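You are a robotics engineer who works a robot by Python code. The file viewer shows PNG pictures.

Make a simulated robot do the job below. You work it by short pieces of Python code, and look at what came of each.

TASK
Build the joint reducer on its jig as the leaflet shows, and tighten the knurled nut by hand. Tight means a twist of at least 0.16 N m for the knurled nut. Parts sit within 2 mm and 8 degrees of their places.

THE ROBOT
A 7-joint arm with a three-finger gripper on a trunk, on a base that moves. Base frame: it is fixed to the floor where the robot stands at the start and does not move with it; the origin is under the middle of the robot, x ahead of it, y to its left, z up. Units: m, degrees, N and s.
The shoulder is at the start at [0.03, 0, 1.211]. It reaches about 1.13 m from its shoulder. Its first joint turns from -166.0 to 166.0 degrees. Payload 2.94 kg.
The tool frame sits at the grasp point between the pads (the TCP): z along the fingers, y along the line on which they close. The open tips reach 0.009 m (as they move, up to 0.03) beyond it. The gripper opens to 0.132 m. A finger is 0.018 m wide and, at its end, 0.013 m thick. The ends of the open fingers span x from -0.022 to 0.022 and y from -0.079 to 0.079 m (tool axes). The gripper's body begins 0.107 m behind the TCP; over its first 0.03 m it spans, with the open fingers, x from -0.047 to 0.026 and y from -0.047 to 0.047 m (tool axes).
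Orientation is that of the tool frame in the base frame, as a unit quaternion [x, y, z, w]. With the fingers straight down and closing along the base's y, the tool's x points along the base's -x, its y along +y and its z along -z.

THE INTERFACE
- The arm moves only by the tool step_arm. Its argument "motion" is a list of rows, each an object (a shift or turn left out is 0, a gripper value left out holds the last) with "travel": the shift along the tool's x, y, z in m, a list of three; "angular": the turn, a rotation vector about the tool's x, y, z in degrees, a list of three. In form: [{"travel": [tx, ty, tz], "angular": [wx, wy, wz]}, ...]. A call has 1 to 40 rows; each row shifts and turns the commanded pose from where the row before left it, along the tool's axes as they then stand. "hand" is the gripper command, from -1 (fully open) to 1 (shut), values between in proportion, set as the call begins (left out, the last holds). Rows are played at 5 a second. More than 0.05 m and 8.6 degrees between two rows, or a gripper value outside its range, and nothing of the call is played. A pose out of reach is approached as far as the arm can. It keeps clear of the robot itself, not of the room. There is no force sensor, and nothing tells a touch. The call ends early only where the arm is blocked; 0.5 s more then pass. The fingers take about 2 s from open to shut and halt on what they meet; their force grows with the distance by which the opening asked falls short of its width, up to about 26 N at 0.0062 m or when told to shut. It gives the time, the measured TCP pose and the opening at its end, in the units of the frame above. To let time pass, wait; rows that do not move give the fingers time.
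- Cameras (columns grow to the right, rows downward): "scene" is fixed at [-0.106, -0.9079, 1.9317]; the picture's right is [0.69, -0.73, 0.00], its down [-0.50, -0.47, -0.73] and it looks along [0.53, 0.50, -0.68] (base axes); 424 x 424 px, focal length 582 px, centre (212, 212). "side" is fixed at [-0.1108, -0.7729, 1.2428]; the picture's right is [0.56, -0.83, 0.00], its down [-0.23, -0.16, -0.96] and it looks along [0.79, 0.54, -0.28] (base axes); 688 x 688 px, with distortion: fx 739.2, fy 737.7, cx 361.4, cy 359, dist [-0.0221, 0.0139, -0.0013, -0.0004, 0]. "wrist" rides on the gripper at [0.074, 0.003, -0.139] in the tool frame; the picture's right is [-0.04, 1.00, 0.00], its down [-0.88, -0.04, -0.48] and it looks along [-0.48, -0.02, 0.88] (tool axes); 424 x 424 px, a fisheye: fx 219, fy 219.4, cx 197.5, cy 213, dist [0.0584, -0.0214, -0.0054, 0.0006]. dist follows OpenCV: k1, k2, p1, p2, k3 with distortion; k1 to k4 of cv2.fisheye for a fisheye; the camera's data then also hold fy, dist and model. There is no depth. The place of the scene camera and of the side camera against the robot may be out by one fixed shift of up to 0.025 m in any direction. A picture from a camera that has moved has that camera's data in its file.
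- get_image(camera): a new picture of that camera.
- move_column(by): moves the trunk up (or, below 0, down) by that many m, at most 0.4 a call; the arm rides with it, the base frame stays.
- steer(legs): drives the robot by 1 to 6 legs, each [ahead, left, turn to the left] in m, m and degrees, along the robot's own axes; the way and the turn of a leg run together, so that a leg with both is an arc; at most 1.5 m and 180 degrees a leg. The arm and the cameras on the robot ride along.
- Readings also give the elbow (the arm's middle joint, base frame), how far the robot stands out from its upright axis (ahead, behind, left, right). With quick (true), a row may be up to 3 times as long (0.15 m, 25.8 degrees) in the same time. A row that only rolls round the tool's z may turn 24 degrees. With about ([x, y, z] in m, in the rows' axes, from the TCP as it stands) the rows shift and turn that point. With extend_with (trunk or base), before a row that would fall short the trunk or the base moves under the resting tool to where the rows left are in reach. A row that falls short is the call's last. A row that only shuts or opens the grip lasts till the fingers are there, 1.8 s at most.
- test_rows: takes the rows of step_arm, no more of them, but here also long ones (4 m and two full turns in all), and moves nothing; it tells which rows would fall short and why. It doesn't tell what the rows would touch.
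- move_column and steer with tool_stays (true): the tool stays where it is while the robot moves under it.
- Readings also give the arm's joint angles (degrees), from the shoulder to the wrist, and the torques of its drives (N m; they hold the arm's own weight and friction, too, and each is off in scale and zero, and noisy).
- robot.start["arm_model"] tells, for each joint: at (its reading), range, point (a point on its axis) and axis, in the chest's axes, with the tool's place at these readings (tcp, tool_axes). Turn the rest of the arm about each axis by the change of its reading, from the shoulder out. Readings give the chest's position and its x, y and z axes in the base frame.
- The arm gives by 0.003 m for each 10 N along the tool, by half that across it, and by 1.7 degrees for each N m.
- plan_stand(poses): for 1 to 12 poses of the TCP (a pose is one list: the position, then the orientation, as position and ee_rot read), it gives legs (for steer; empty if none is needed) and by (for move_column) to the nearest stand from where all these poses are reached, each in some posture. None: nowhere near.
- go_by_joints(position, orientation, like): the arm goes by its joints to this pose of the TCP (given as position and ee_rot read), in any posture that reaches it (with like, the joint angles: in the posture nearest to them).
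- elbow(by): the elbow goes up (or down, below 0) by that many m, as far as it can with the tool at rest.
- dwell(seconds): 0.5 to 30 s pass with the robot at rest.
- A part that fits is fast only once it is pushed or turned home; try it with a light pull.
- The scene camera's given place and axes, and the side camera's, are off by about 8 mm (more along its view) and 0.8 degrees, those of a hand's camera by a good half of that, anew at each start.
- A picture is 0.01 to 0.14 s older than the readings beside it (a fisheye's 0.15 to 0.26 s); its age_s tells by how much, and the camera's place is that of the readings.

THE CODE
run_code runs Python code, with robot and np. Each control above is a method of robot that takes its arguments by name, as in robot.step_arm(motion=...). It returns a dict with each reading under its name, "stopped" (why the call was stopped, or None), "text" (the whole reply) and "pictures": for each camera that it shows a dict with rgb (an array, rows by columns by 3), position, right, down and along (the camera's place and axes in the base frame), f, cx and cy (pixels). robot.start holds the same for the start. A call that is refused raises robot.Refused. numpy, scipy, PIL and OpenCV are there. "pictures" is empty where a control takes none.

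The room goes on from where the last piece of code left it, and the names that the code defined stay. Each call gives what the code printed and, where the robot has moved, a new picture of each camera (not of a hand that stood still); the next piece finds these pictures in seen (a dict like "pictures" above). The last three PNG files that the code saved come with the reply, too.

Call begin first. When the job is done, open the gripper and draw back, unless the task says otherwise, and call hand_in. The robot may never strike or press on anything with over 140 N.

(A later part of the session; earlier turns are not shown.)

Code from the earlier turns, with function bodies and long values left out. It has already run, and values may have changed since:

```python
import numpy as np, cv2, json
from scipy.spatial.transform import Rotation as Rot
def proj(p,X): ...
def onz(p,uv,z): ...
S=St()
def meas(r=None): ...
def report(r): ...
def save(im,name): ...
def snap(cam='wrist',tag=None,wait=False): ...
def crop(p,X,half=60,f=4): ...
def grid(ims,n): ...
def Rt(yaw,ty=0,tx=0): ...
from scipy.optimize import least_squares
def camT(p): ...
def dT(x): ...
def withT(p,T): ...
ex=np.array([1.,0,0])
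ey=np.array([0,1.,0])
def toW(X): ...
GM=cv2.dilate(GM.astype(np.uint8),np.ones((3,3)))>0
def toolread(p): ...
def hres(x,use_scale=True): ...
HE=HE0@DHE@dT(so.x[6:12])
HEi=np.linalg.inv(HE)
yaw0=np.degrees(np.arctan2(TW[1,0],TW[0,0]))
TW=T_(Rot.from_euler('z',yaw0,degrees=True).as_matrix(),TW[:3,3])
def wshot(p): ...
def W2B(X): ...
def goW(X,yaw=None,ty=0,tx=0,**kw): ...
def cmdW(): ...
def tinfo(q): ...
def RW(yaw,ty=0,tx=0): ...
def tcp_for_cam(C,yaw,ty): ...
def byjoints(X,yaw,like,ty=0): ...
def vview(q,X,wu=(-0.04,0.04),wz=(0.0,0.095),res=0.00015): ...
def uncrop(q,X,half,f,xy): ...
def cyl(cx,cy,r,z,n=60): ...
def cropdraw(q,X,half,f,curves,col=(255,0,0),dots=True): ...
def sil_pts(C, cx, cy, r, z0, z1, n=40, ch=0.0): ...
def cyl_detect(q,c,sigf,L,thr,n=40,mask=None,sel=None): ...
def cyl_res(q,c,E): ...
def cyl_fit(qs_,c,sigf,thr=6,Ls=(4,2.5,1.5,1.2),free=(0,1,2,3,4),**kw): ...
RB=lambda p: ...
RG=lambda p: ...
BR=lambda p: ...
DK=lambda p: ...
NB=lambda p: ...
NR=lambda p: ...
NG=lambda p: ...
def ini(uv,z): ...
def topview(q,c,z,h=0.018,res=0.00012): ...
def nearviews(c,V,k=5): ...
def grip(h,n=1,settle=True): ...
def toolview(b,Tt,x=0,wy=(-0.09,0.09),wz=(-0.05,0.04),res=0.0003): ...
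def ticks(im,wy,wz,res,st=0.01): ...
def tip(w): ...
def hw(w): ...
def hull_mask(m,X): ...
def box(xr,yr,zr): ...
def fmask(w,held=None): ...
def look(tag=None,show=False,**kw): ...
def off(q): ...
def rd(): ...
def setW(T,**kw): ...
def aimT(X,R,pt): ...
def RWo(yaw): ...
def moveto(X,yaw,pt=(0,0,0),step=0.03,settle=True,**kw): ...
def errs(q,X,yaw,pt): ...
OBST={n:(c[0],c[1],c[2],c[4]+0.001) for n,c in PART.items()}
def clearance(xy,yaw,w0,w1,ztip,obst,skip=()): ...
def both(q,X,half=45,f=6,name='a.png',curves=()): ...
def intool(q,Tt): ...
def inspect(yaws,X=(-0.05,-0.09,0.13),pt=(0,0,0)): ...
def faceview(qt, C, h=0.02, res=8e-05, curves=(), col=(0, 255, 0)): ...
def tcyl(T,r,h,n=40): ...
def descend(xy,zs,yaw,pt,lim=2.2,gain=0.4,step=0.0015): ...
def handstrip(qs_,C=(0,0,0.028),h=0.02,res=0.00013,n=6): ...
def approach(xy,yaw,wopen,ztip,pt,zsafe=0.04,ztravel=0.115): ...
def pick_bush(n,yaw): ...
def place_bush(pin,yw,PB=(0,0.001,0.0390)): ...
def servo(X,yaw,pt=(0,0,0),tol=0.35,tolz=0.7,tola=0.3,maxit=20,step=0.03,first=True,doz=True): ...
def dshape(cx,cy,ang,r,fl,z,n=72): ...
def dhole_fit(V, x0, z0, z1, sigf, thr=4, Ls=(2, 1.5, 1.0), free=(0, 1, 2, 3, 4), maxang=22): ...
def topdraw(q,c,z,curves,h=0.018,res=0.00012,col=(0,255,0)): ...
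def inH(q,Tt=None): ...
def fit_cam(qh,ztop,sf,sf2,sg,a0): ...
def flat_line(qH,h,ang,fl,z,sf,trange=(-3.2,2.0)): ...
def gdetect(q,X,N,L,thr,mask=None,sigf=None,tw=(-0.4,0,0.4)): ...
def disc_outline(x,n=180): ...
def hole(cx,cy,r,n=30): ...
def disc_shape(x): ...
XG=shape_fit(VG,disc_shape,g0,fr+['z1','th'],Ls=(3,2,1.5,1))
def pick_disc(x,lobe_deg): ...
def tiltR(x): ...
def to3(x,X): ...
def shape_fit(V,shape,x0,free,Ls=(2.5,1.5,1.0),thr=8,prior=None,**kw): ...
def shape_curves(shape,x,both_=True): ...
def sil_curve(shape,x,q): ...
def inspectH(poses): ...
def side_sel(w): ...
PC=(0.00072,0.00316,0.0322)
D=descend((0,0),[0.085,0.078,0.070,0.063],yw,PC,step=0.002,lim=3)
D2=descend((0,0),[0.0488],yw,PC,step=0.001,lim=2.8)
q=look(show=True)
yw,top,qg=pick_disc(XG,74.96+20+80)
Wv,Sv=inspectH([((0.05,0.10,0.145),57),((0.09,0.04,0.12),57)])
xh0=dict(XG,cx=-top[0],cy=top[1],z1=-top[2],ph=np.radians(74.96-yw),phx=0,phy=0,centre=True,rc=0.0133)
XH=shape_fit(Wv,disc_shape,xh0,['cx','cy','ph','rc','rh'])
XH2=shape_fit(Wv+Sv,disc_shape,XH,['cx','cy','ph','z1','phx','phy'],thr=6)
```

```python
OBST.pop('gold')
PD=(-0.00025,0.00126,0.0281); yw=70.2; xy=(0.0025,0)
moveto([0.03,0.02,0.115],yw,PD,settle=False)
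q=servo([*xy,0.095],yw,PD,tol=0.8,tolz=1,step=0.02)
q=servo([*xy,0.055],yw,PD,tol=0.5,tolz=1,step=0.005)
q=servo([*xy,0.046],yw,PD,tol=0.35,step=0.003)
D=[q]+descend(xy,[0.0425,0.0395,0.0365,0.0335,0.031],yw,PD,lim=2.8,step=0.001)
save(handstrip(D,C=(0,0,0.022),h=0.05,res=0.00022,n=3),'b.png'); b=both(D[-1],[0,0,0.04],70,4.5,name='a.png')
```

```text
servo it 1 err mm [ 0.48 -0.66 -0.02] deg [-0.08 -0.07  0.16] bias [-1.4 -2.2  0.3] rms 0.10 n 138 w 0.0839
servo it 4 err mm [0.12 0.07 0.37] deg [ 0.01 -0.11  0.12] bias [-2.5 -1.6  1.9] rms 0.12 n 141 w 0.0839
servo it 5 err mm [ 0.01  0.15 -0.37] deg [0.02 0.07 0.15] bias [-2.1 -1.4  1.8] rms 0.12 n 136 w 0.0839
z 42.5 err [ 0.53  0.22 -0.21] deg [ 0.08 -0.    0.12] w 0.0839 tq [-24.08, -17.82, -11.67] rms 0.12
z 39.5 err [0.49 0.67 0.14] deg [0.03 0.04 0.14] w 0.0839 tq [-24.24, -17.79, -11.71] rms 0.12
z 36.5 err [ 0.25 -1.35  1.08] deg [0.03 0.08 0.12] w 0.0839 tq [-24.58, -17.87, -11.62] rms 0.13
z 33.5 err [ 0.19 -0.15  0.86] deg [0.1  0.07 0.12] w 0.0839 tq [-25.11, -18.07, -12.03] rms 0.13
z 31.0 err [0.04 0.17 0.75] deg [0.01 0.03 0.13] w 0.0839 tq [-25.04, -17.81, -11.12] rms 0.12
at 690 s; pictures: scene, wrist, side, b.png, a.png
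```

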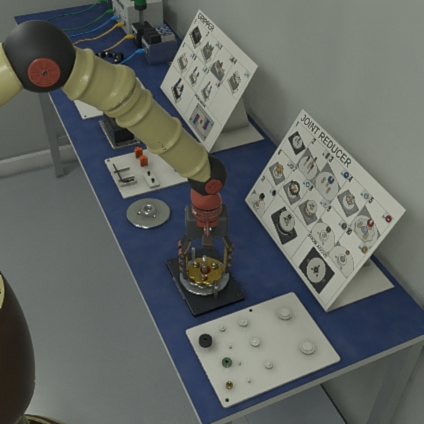

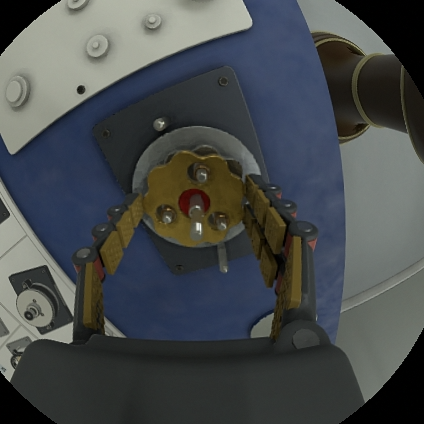

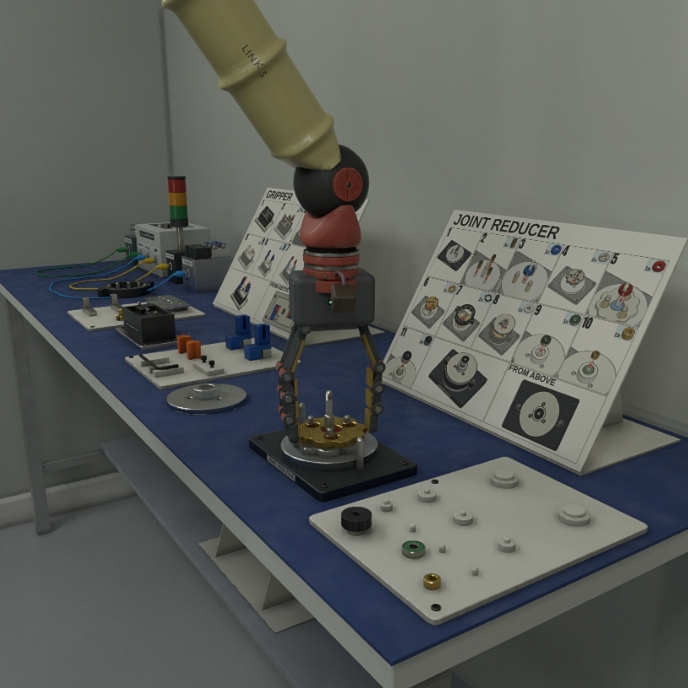

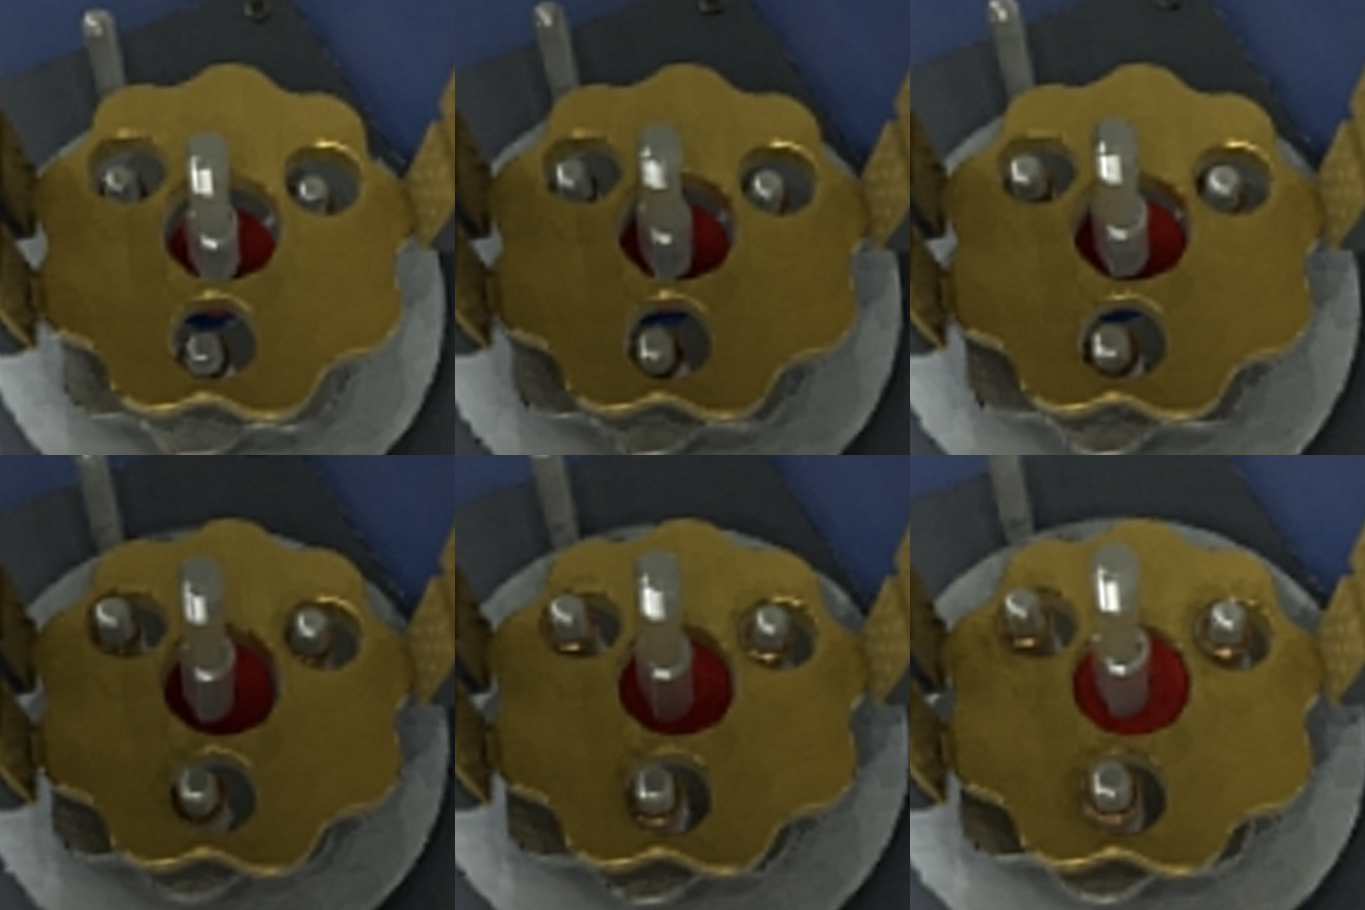

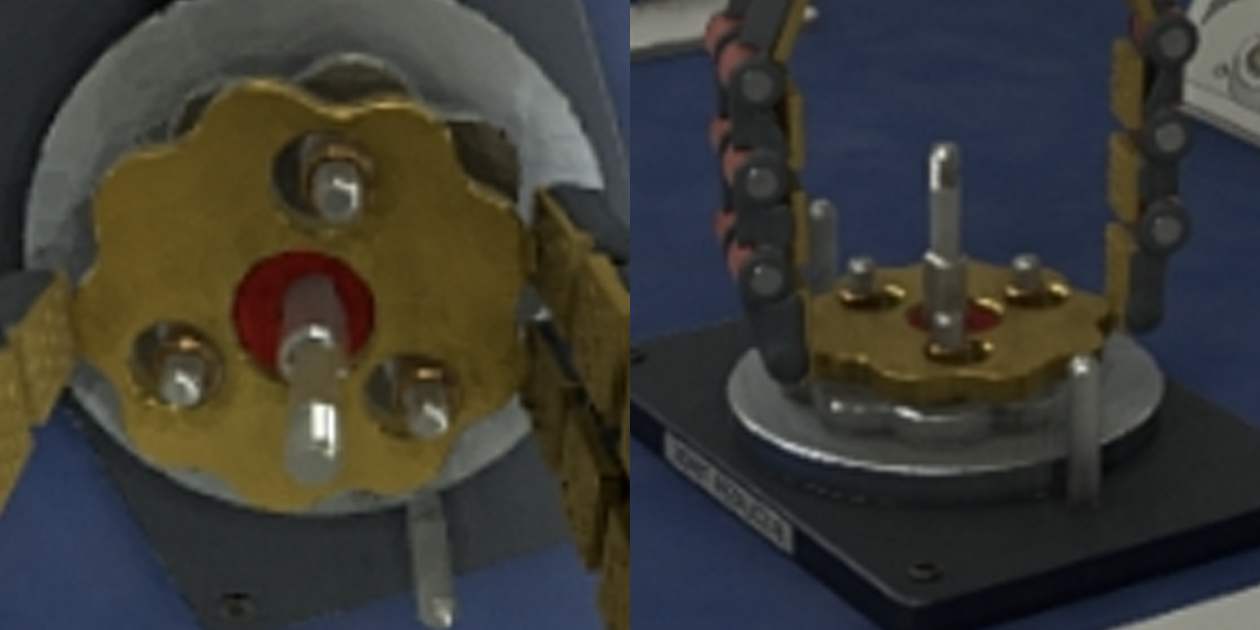

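```python
D=descend(xy,[0.0300],yw,PD,lim=2.8,step=0.001)
print(grip(hw(0.094))); S.held=None
moveto([*xy,0.05],yw,PD,step=0.004,settle=False); moveto([*xy,0.11],yw,PD,settle=False); grip(-1)
AV=[]
for y in (70,0,-70,-130):
    moveto(tcp_for_cam([0,0,0.255],y,0)*[0.7,0.7,1],y); AV.append(look())
XGp=shape_fit(AV,disc_shape,dict(XG,cx=0.0025,cy=0,ph=0,z1=0.0377),['cx','cy','ph','z1'],Ls=(1.5,1))
b=both(AV[1],[0,0,0.035],60,5,name='a.png',curves=shape_curves(disc_shape,XGp,False))
print(robot.plan_stand(poses=[[*map(float,W2B([0.07,1.04,z])),*map(float,Rot.from_matrix(Rt(yaw0)).as_quat())] for z in (0.03,0.25)])['text'])
```

```text
z 30.0 err [0.29 0.   0.81] deg [0.03 0.09 0.14] w 0.0839 tq [-24.61, -18.16, -12.34] rms 0.13
0.0945
{'cx': 2.71, 'cy': -0.08, 'ph': 0.21, 'z1': 37.72} rms 0.32 n 1021
legs: [[0.375, 0.375, 0.0]]
by: 0.0
at 707 s; pictures: scene, wrist, side, a.png
```

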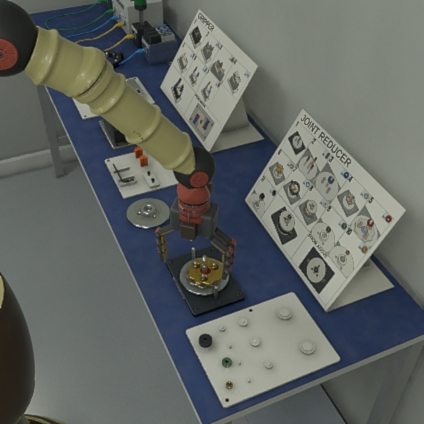

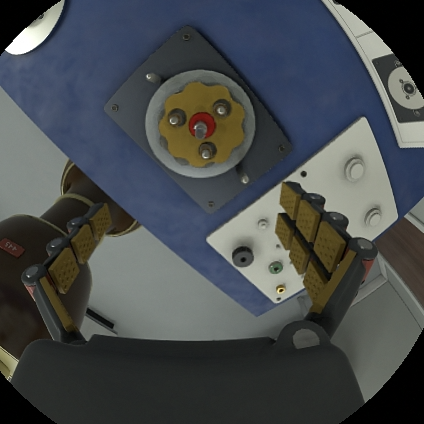

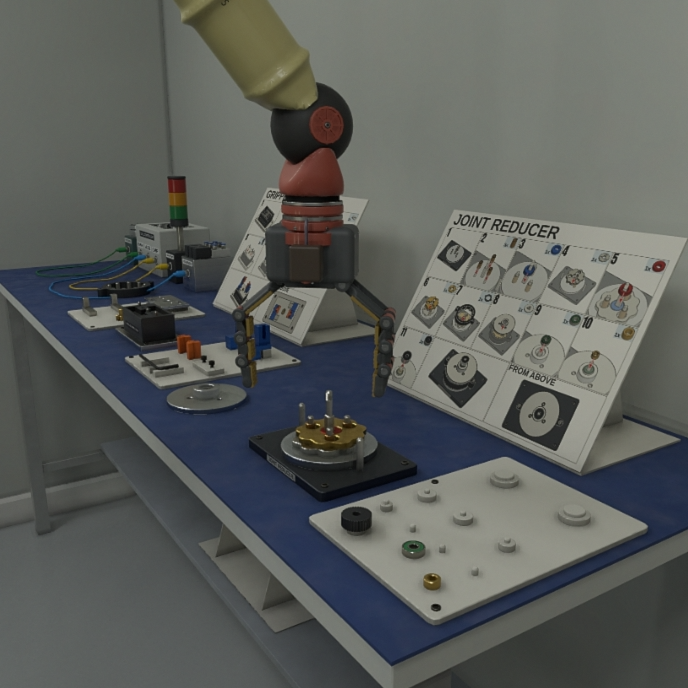

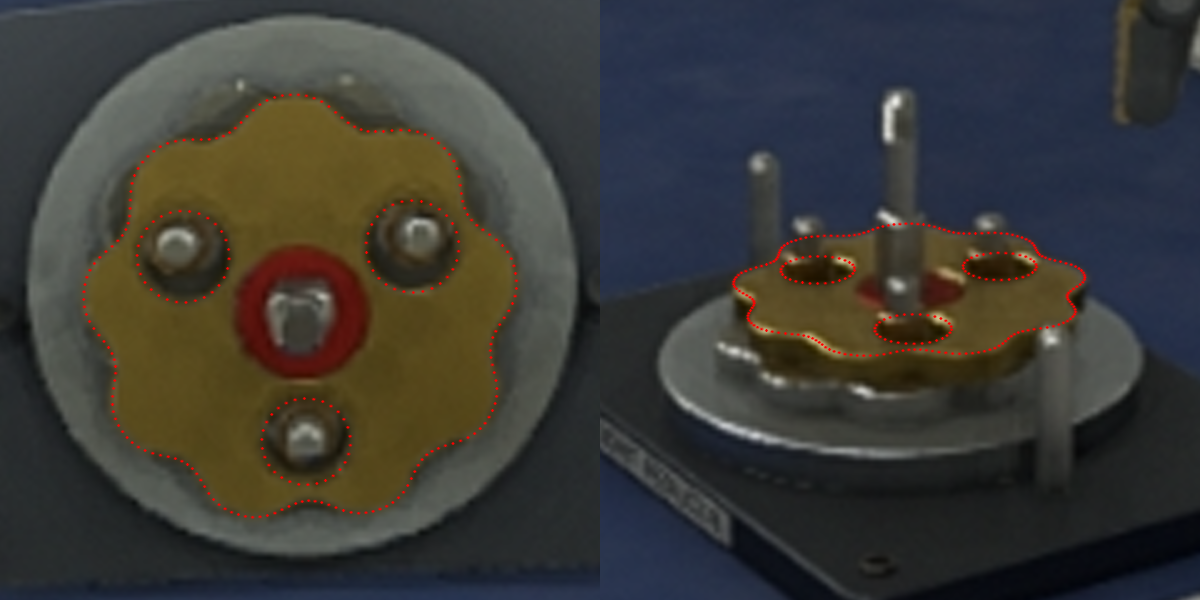

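```python
moveto([-0.05,0,0.25],-30,settle=False); moveto([-0.22,0.3,0.36],80)
p=snap(); save(cv2.resize(p['rgb'],None,fx=2.5,fy=2.5,interpolation=cv2.INTER_CUBIC),'a.png'); print(S.last['text'])
```

```text
time: 714.3
position: [0.4742, 0.0995, 1.2206]
ee_rot: [-0.483, 0.876, -0.001, -0.001]
grip_width: 0.1321
joint angles: [-12.6, -8.9, 24.3, 102.1, 0.0, 62.4, -45.1]
joint torques: [2.8, -13.41, -14.59, -14.29, 0.36, 0.15, -0.14]
elbow: [0.0906, 0.0124, 1.6469]
trunk travel left (down, up): [-0.283, 0.257]
robot x, y, heading: [0.0011, 0.0057, -0.0]
stands out: [0.552, 0.27, 0.27, 0.27]
chest position: [0.0035, 0.0021, 1.2175]
chest axes: [[1.0, 0.0, -0.003], [0.0, 1.0, -0.0015], [0.003, 0.0015, 1.0]]
at 714 s; pictures: scene, wrist, side, a.png
```

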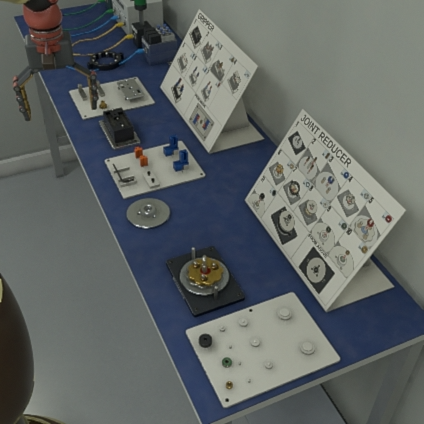

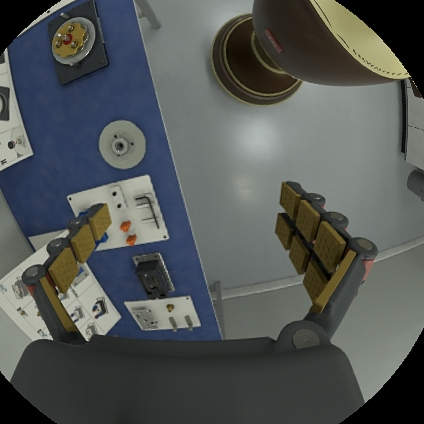

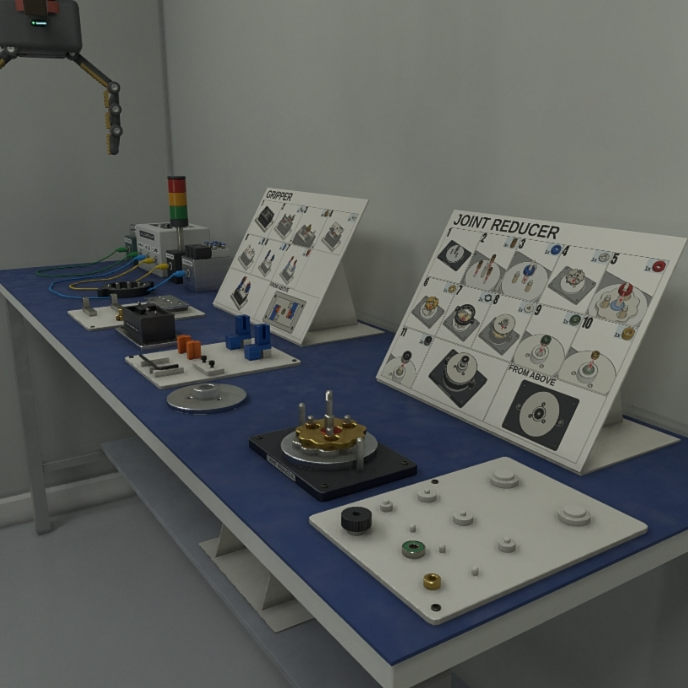

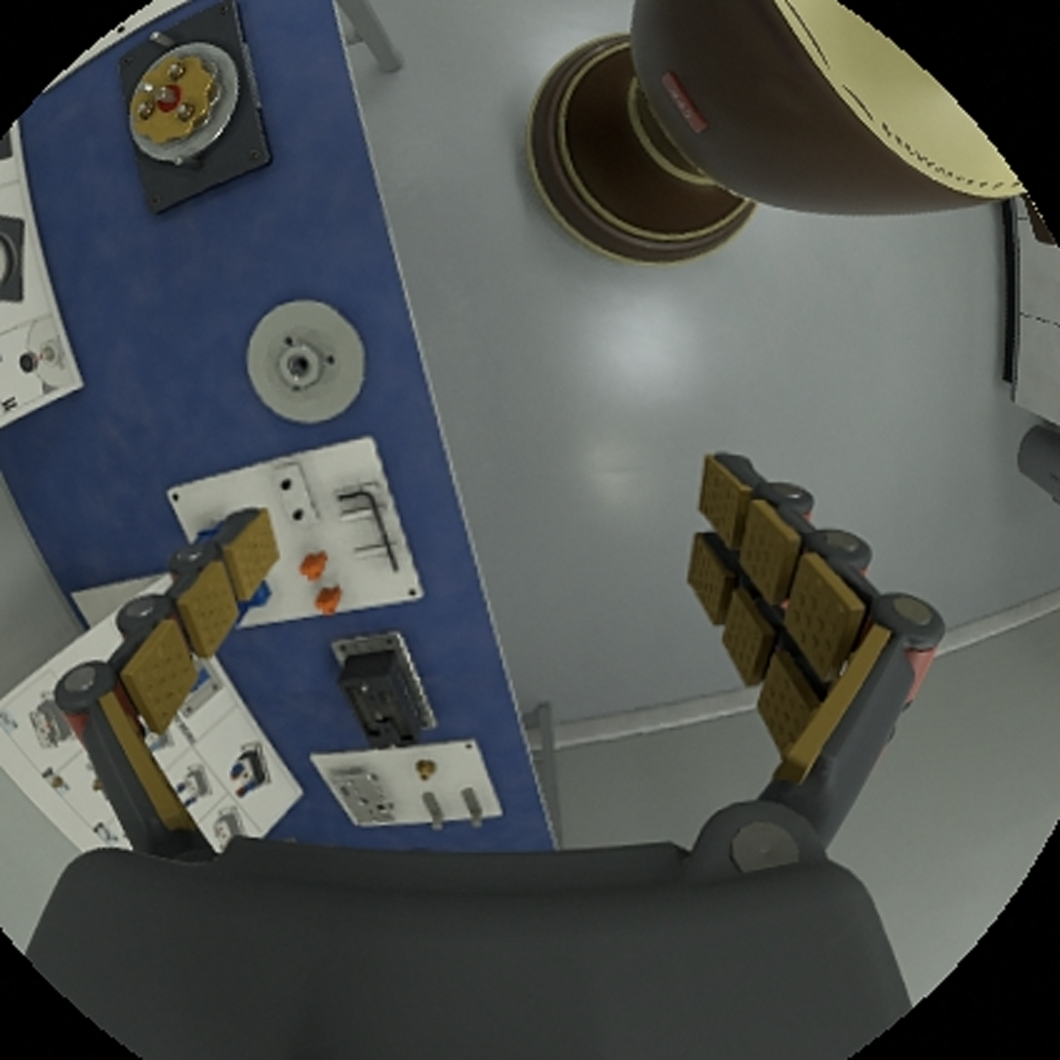

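```python
d=TW[:3,:3]@np.array([0.04,0.75,0]); DRIVE=d.copy()
r=robot.steer(legs=[[float(d[0]),float(d[1]),0]]); print(r['text']); S.last=robot.dwell(seconds=0.5); S.p,S.R=meas(); S.bias[:]=0; S.rb[:]=0
print(toW(S.p))
moveto([-0.03,1.03,0.25],0)
p=wshot(snap()); save(cv2.resize(p['rgb'],None,fx=2.5,fy=2.5,interpolation=cv2.INTER_CUBIC),'a.png'); report(S.last)
```

```text
time: 718.9
position: [0.8121, 0.7611, 1.2198]
ee_rot: [-0.468, 0.884, -0.001, -0.001]
grip_width: 0.1321
joint angles: [-12.6, -8.9, 24.3, 102.1, -0.1, 62.4, -45.1]
joint torques: [3.21, -13.68, -14.55, -14.15, 0.41, 0.15, -0.17]
elbow: [0.4304, 0.6875, 1.6447]
trunk travel left (down, up): [-0.283, 0.257]
robot x, y, heading: [0.3369, 0.6811, -2.2]
stands out: [0.552, 0.293, 0.27, 0.272]
chest position: [0.339, 0.6796, 1.2177]
chest axes: [[0.9994, -0.0352, -0.0031], [0.0352, 0.9994, -0.0017], [0.0032, 0.0016, 1.0]]
[[-0.1528  1.0461  0.3609]]
t 722.3 pos [0.9215 0.7013 1.1106] err mm [1.1 2.  0.9] ang [-0.09  0.13 -0.17] w 0.1321 stopped None
at 722 s; pictures: scene, wrist, side, a.png
```

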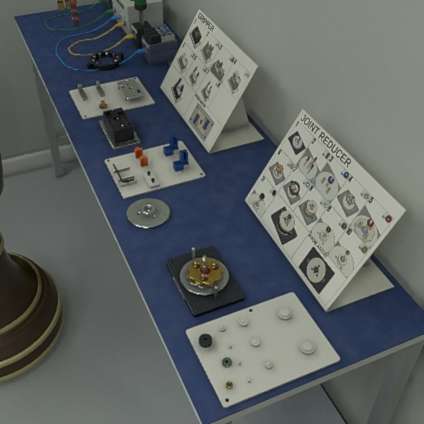

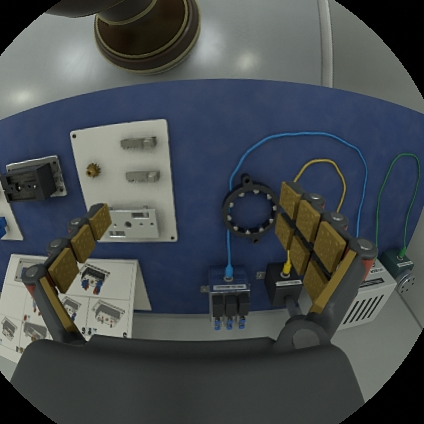

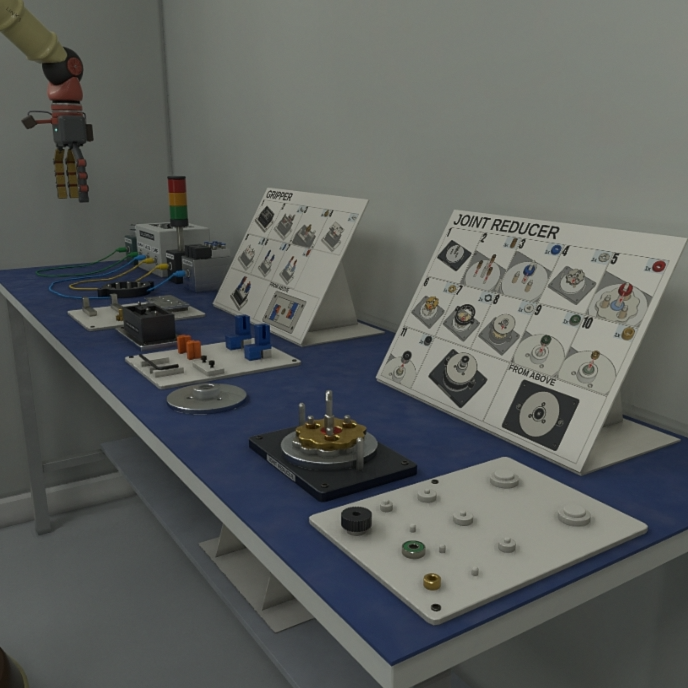

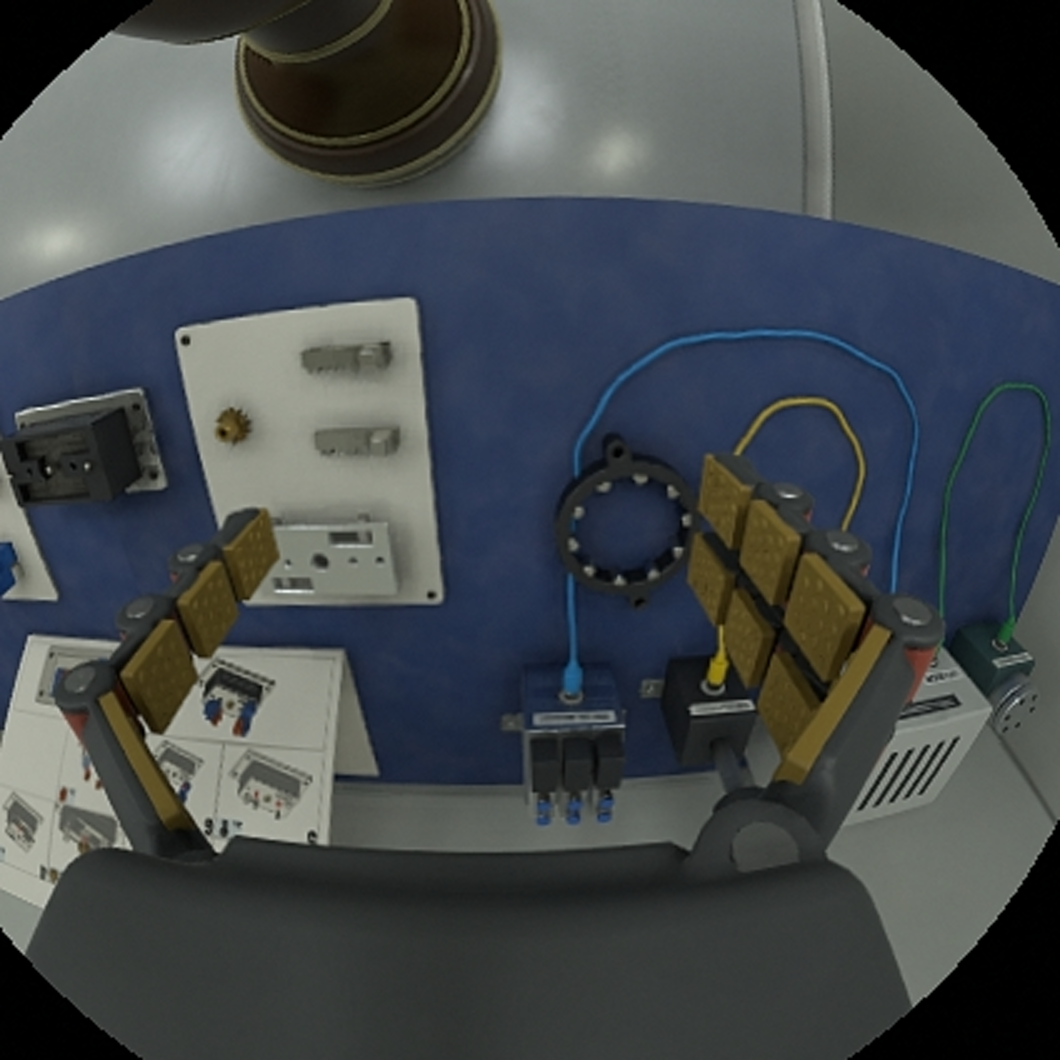

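```python
RC=onz(p,(630/2.5,522/2.5),0.018)[0]; print(RC, 'front edge',onz(p,[(300/2.5,222/2.5),(560/2.5,196/2.5),(800/2.5,213/2.5)],0))
print('valve',onz(p,[(525/2.5,668/2.5),(612/2.5,665/2.5)],0),'tower',onz(p,[(665/2.5,658/2.5)],0))
RV=[]
for X,y in [((RC[0],RC[1],0.10),0),((RC[0]-0.02,RC[1],0.10),45),((RC[0]-0.02,RC[1]+0.0,0.10),90),((RC[0]-0.02,RC[1]-0.08,0.10),90),((RC[0]-0.02,RC[1],0.10),-45),((RC[0]-0.02,RC[1],0.10),-90),((RC[0]-0.09,RC[1],0.10),0)]:
    moveto(X,y); v=wshot(snap()); v['tool']=camT(v)@HEi; RV.append(v)
save(grid([crop(v,RC,85,3) for v in RV],4),'a.png')
save(grid([topview(v,RC,0.016,0.1,0.0004) for v in RV],4),'b.png')
```

```text
[0.0867 1.1344 0.018 ] front edge [[-0.1448  0.9049  0.    ]
 [-0.1485  1.0826  0.    ]
 [-0.1493  1.2582  0.    ]]
valve [[0.2478 1.052  0.    ]
 [0.2486 1.1352 0.    ]] tower [[0.2436 1.1869 0.    ]]
at 742 s; pictures: scene, wrist, side, b.png
```

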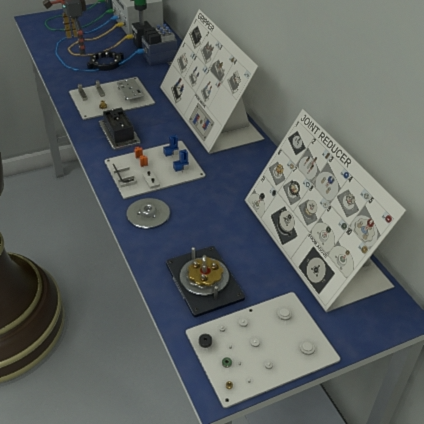

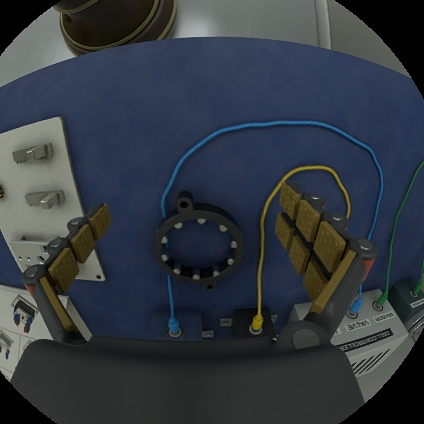

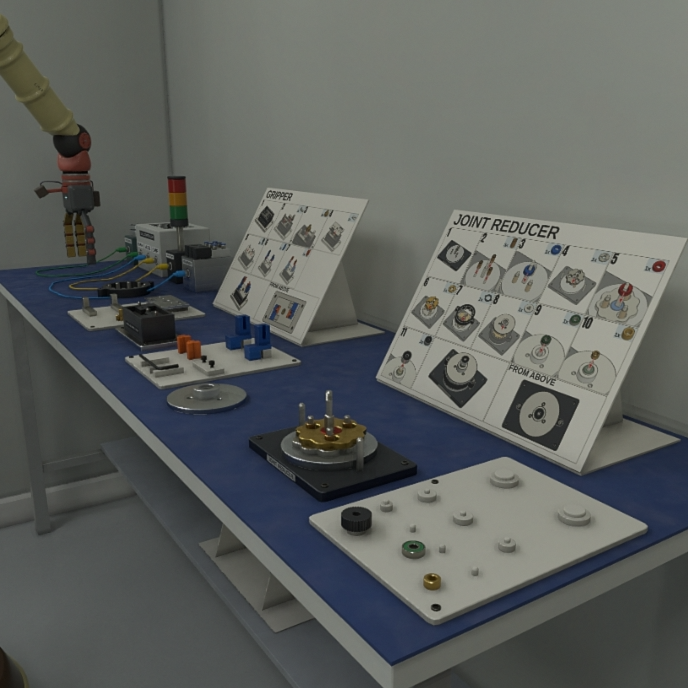

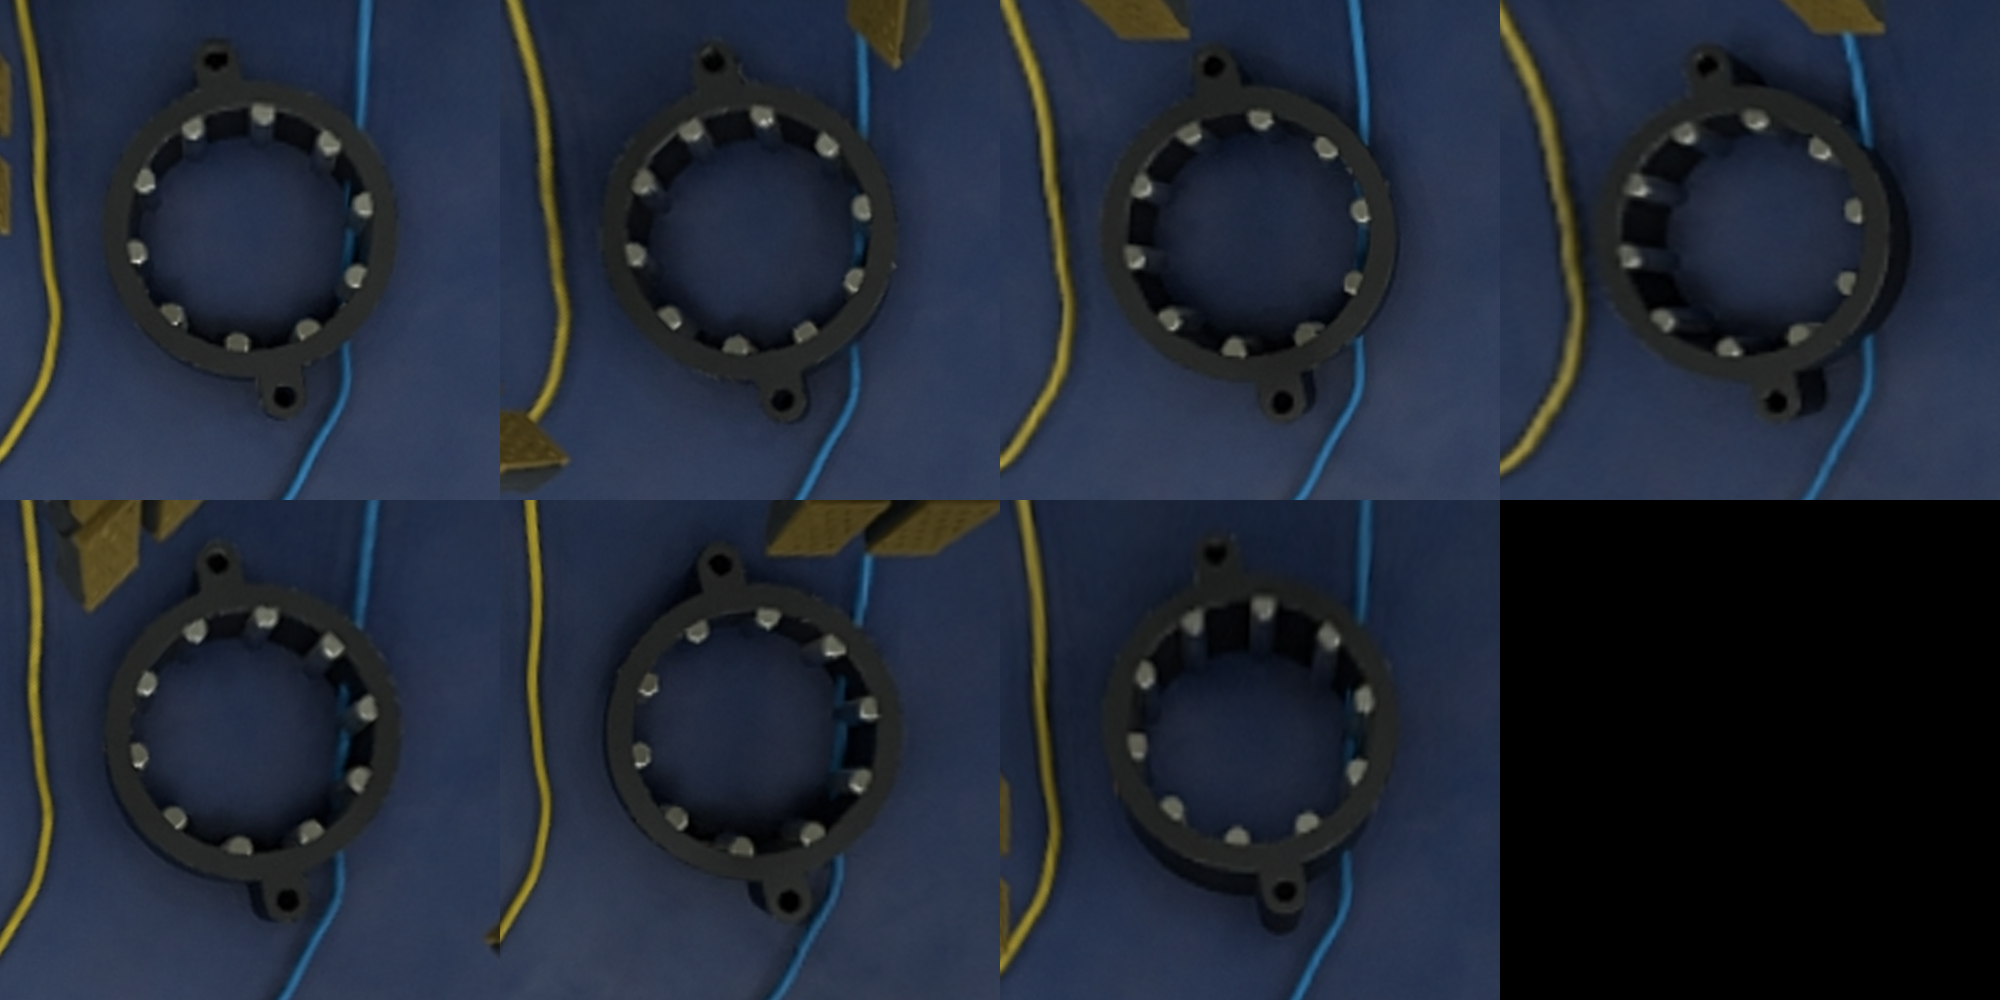

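```python
def blob_at(v,X,sgn=1,rad=5.0,its=5,frac=0.55):
    gray=(v['rgb'][...,0].astype(np.float32)+v['rgb'][...,1])/2; uv=proj(v,X)[0]; J=np.stack([proj(v,X+ex*1e-3)[0]-uv,proj(v,X+ey*1e-3)[0]-uv],1)
    gx=np.arange(-7,7.01,0.35); A_,B2=np.meshgrid(gx,gx); rr=np.hypot(A_,B2); c0=uv.copy()
    for it in range(its):
        Pp=(c0+np.stack([A_,B2],-1)@J.T).astype(np.float32); pt=sgn*cv2.remap(gray,Pp[...,0],Pp[...,1],cv2.INTER_LINEAR)
        hi=np.percentile(pt[rr<rad],75); lo=np.percentile(pt[rr<7],15); wv=np.clip((pt-lo)/(hi-lo)-frac,0,0.3)*(rr<rad)
        c0=c0+J@np.array([(wv*A_).sum(),(wv*B2).sum()])/wv.sum()
    return c0
def ringpts(x):
    a=x['ph']+np.radians(18+36*np.arange(10)); X=np.c_[x['cx']+x['rr']*np.cos(a),x['cy']+x['rr']*np.sin(a),np.full(10,x['z1'])]
    a=x['ph']+np.array([0,np.pi]); E=np.c_[x['cx']+x['re']*np.cos(a),x['cy']+x['re']*np.sin(a),np.full(2,x['z1'])]
    return to3(x,np.vstack([X,E]))
XR=dict(cx=RC[0]+0.006,cy=RC[1],z1=0.022,ph=np.radians(11.7),rr=0.0445,re=0.0667,phx=0,phy=0)
fr=['cx','cy','z1','ph','rr','re','phx','phy']
for it in range(3):
    Xp=ringpts(XR); UV=[np.array([blob_at(v,X,1 if i<10 else -1) for i,X in enumerate(Xp)]) for v in RV]
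    def f(y):
        x=dict(zip(fr,y[:8])); Xp=ringpts(x); r=[]
        for i,(v,uv) in enumerate(zip(RV,UV)):
            d=y[8+6*i:14+6*i]; r+=[(proj(withT(v,v['tool']@dT(d)@HE),Xp)-uv).ravel()/0.25,d[:3]/0.0005,d[3:]/0.0012]
        return np.concatenate(r)
    so=least_squares(f,np.r_[[XR[k] for k in fr],np.zeros(6*len(RV))],loss='soft_l1',x_scale=1e-3); XR=dict(zip(fr,map(float,so.x[:8])))
    print({k:round(float(np.degrees(XR[k]) if k.startswith('ph') else XR[k]*1000),2) for k in fr},np.std(so.fun))
RV2=[withT(v,v['tool']@dT(so.x[8+6*i:14+6*i])@HE) for i,v in enumerate(RV)]
def ring_shape(x):
    t=np.radians(np.r_[np.arange(16,165,3),np.arange(196,345,3)])+x['ph']; e=np.stack([np.cos(t),np.sin(t)],1); c0=np.array([x['cx'],x['cy']]); P_=[(c0+e*x['ro'],e)]
    for a in (x['ph'],x['ph']+np.pi):
        ce=c0+x['re']*np.array([np.cos(a),np.sin(a)]); t=a+np.radians(np.arange(-90,91,15)); e=np.stack([np.cos(t),np.sin(t)],1); P_.append((ce+e*x['rear'],e))
    return np.vstack([p[0] for p in P_]),np.vstack([p[1] for p in P_]),x['z1']-x['th'],x['z1']
XR2=shape_fit(RV2,ring_shape,dict(XR,ro=0.0565,rear=0.008,th=0.016),['ro','rear','th'],thr=4,sigf=lambda p:p[...,2],mask=GM,Ls=(3,2,1))
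XR3=shape_fit(RV2,ring_shape,XR2,['cx','cy','z1','ph','ro','rear','re','th','phx','phy'],thr=4,sigf=lambda p:p[...,2],mask=GM,Ls=(1.5,1))
def bright(im,g=0.6): return (255*(np.asarray(im)/255.)**g).astype(np.uint8)
save(bright(grid([cropdraw(v,[XR['cx'],XR['cy'],0.015],70,4.5,sil_curve(ring_shape,XR3,v)+[ringpts(XR)],(0,255,0)) for v in (RV2[0],RV2[3],RV2[5],RV2[6])],2)),'a.png')
```

```text
{'cx': 92.64, 'cy': 1134.35, 'z1': 20.94, 'ph': 11.57, 'rr': 45.12, 're': 67.17, 'phx': -0.22, 'phy': -0.06} 0.6618846546468304
{'cx': 92.64, 'cy': 1134.35, 'z1': 20.94, 'ph': 11.58, 'rr': 45.12, 're': 67.17, 'phx': -0.22, 'phy': -0.06} 0.6639605261676911
{'cx': 92.64, 'cy': 1134.35, 'z1': 20.94, 'ph': 11.58, 'rr': 45.12, 're': 67.17, 'phx': -0.22, 'phy': -0.06} 0.6639902765717357
{'ro': 57.91, 'rear': 8.8, 'th': 20.17} rms 0.40 n 717
{'cx': 93.17, 'cy': 1134.65, 'z1': 20.25, 'ph': 11.58, 'ro': 58.27, 'rear': 8.98, 're': 67.39, 'th': 19.35, 'phx': -0.55, 'phy': 0.04} rms 0.35 n 729
at 742 s; pictures: a.png
```

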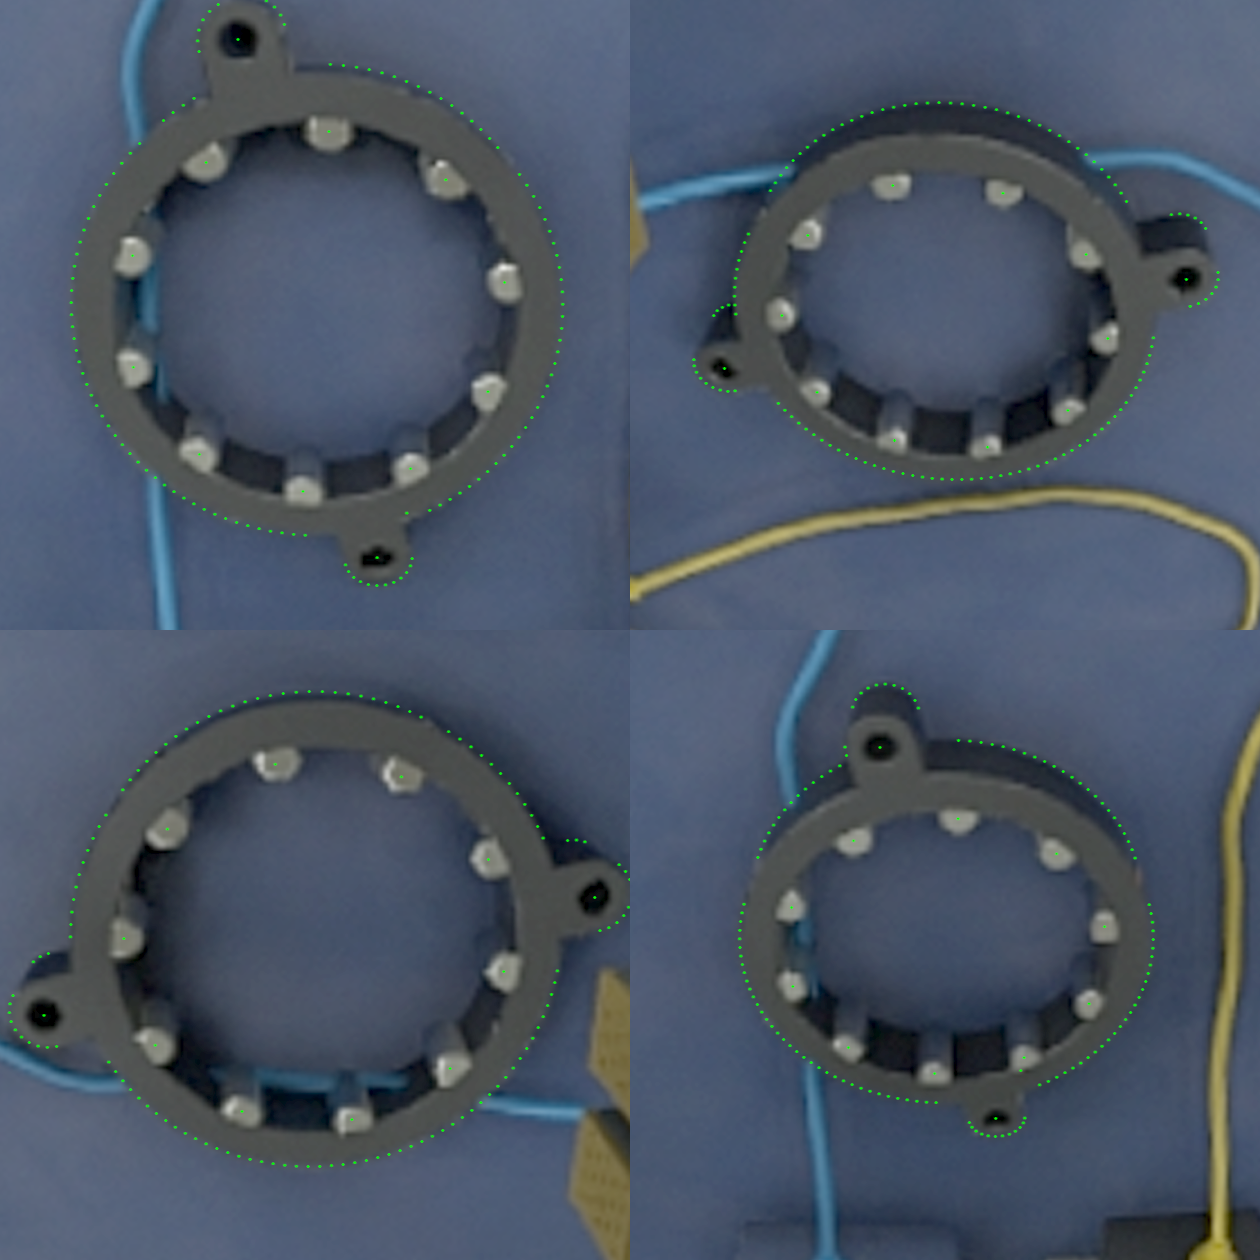

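```python
look_jig=look
def look_ring(tag=None,show=False,**kw):
    v=wshot(snap()); Tt=camT(v)@HEi; Xp=ringpts(XR); m=fmask(v['w'])
    for it in range(2):
        vv=withT(v,Tt@HE) if it==0 else vv
        u0=proj(vv,Xp).astype(int); ok=~m[u0[:,1],u0[:,0]]; uv=np.array([blob_at(vv,X,1 if i<10 else -1) for i,X in enumerate(Xp)])
        so=least_squares(lambda d:np.r_[(proj(withT(v,Tt@dT(d)@HE),Xp)-uv)[ok].ravel()/0.35,d[:3]/0.0006,d[3:]/0.0012],np.zeros(6),loss='soft_l1',x_scale=1e-3)
        vv=withT(v,Tt@dT(so.x)@HE)
    vv['tool']=camT(vv)@HEi; vv['rms']=0.35*1.48*np.median(np.abs(so.fun[:-6])); vv['nE']=int(ok.sum()); vv['mask']=m; vv['cmd']=cmdW()
    if show: tinfo(vv)
    return vv
look=look_ring
xy=(XR['cx']+0.0002,XR['cy']+0.0001); yw=11.58; PR=(0,0.0001,tip(0.1153))
moveto([*xy,0.07],yw,PR,settle=False)
q=servo([*xy,0.03],yw,PR,tol=0.8,tolz=1,step=0.01)
q=servo([*xy,0.0065],yw,PR,tol=0.5,tolz=0.7,step=0.004)
save(bright(crop(q,[*xy,0.015],120,4.5)),'a.png')
```

```text
servo it 3 err mm [-0.2  -0.22  0.15] deg [ 0.01  0.27 -0.02] bias [-1.3  0.1  0.6] rms 0.26 n 12 w 0.1321
servo it 1 err mm [ 0.3  -0.17  0.38] deg [0.03 0.24 0.02] bias [-0.9  0.7 -0.4] rms 0.25 n 12 w 0.1321
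at 751 s; pictures: scene, wrist, side, a.png
```

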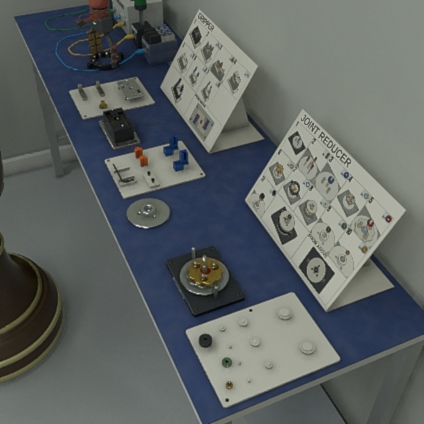

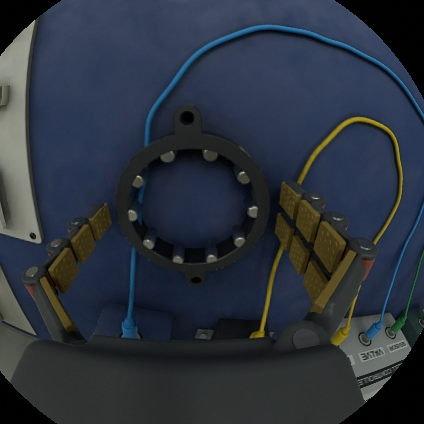

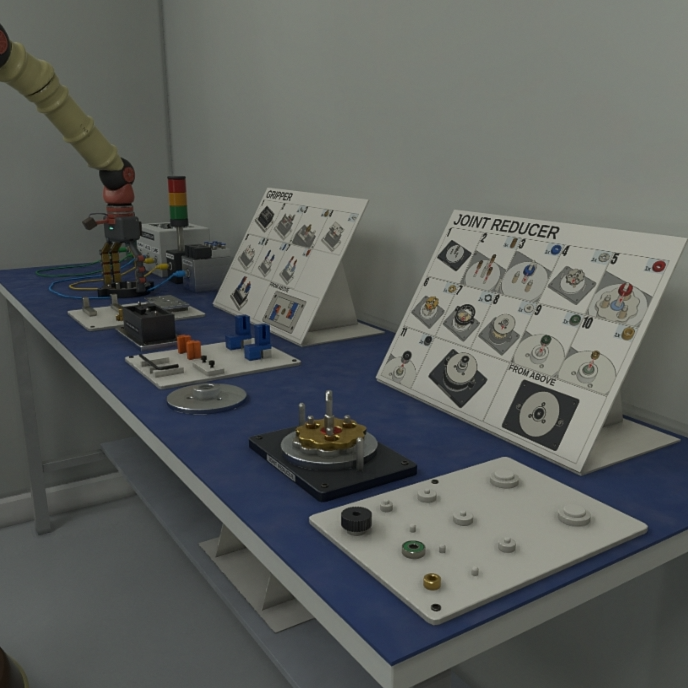

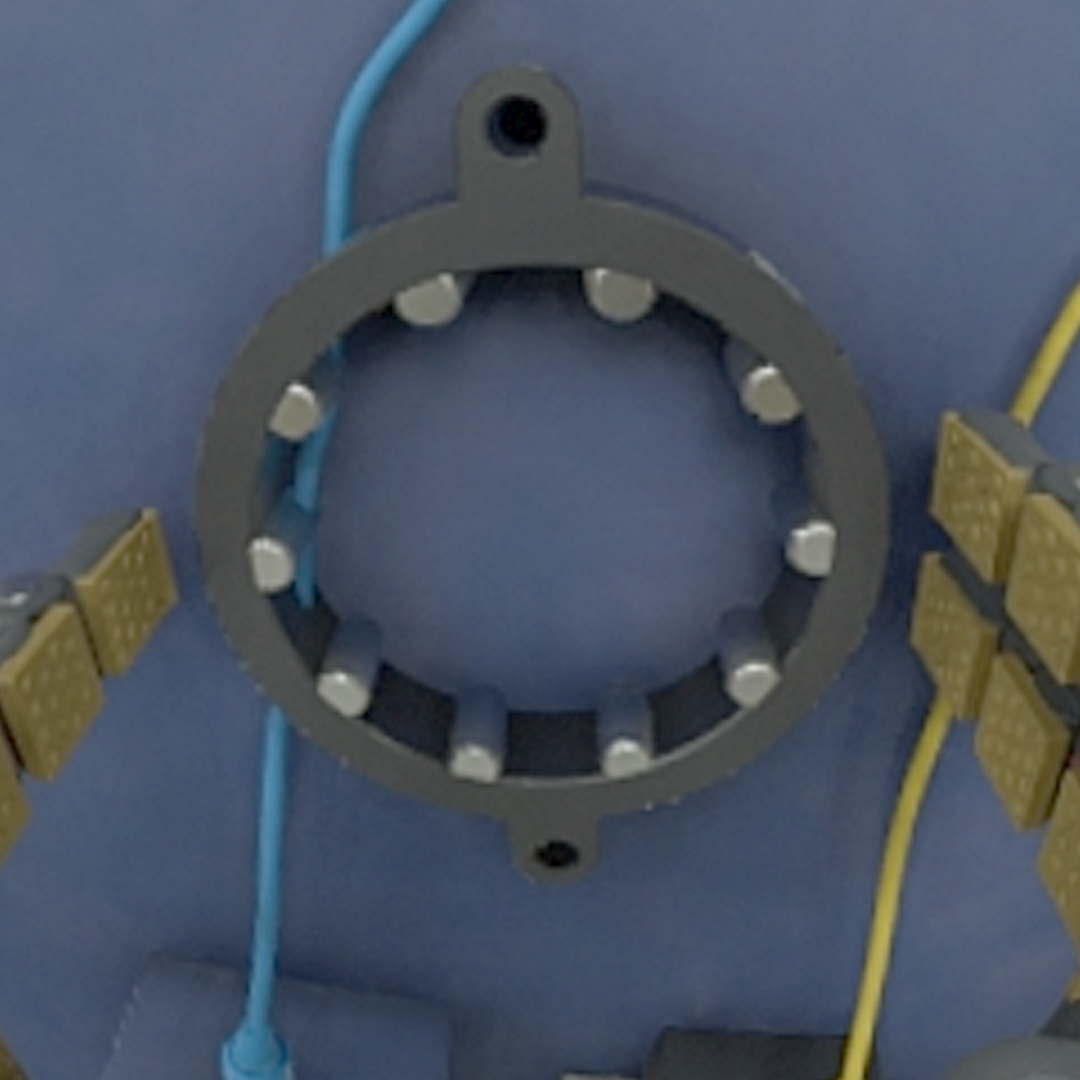

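```python
print(grip(hw(0.120)),grip(hw(0.113)),grip(hw(0.105)))
qg=look(show=True)
moveto([*xy,0.016],yw,PR,step=0.002); v1=wshot(snap())
moveto([*xy,0.05],yw,PR,step=0.005); v2=wshot(snap()); print(S.last['grip_width'])
print(np.linalg.inv(qg['tool'])@[*xy,XR['z1'],1])
save(bright(np.hstack([cv2.resize(v['rgb'][20:360,60:340],None,fx=2.2,fy=2.2,interpolation=cv2.INTER_CUBIC) for v in (qg,v1,v2)])),'a.png')
```

```text
0.1199 0.1149 0.1149
tool mm [  93.44 1133.72   23.92] -cmd [ 1.47 -1.37  0.96] rot [0.21 0.2  0.04] rms 0.21 n 12 w 0.1149
0.1149
[0.0004 0.0008 0.003  1.    ]
at 760 s; pictures: scene, wrist, side, a.png
```

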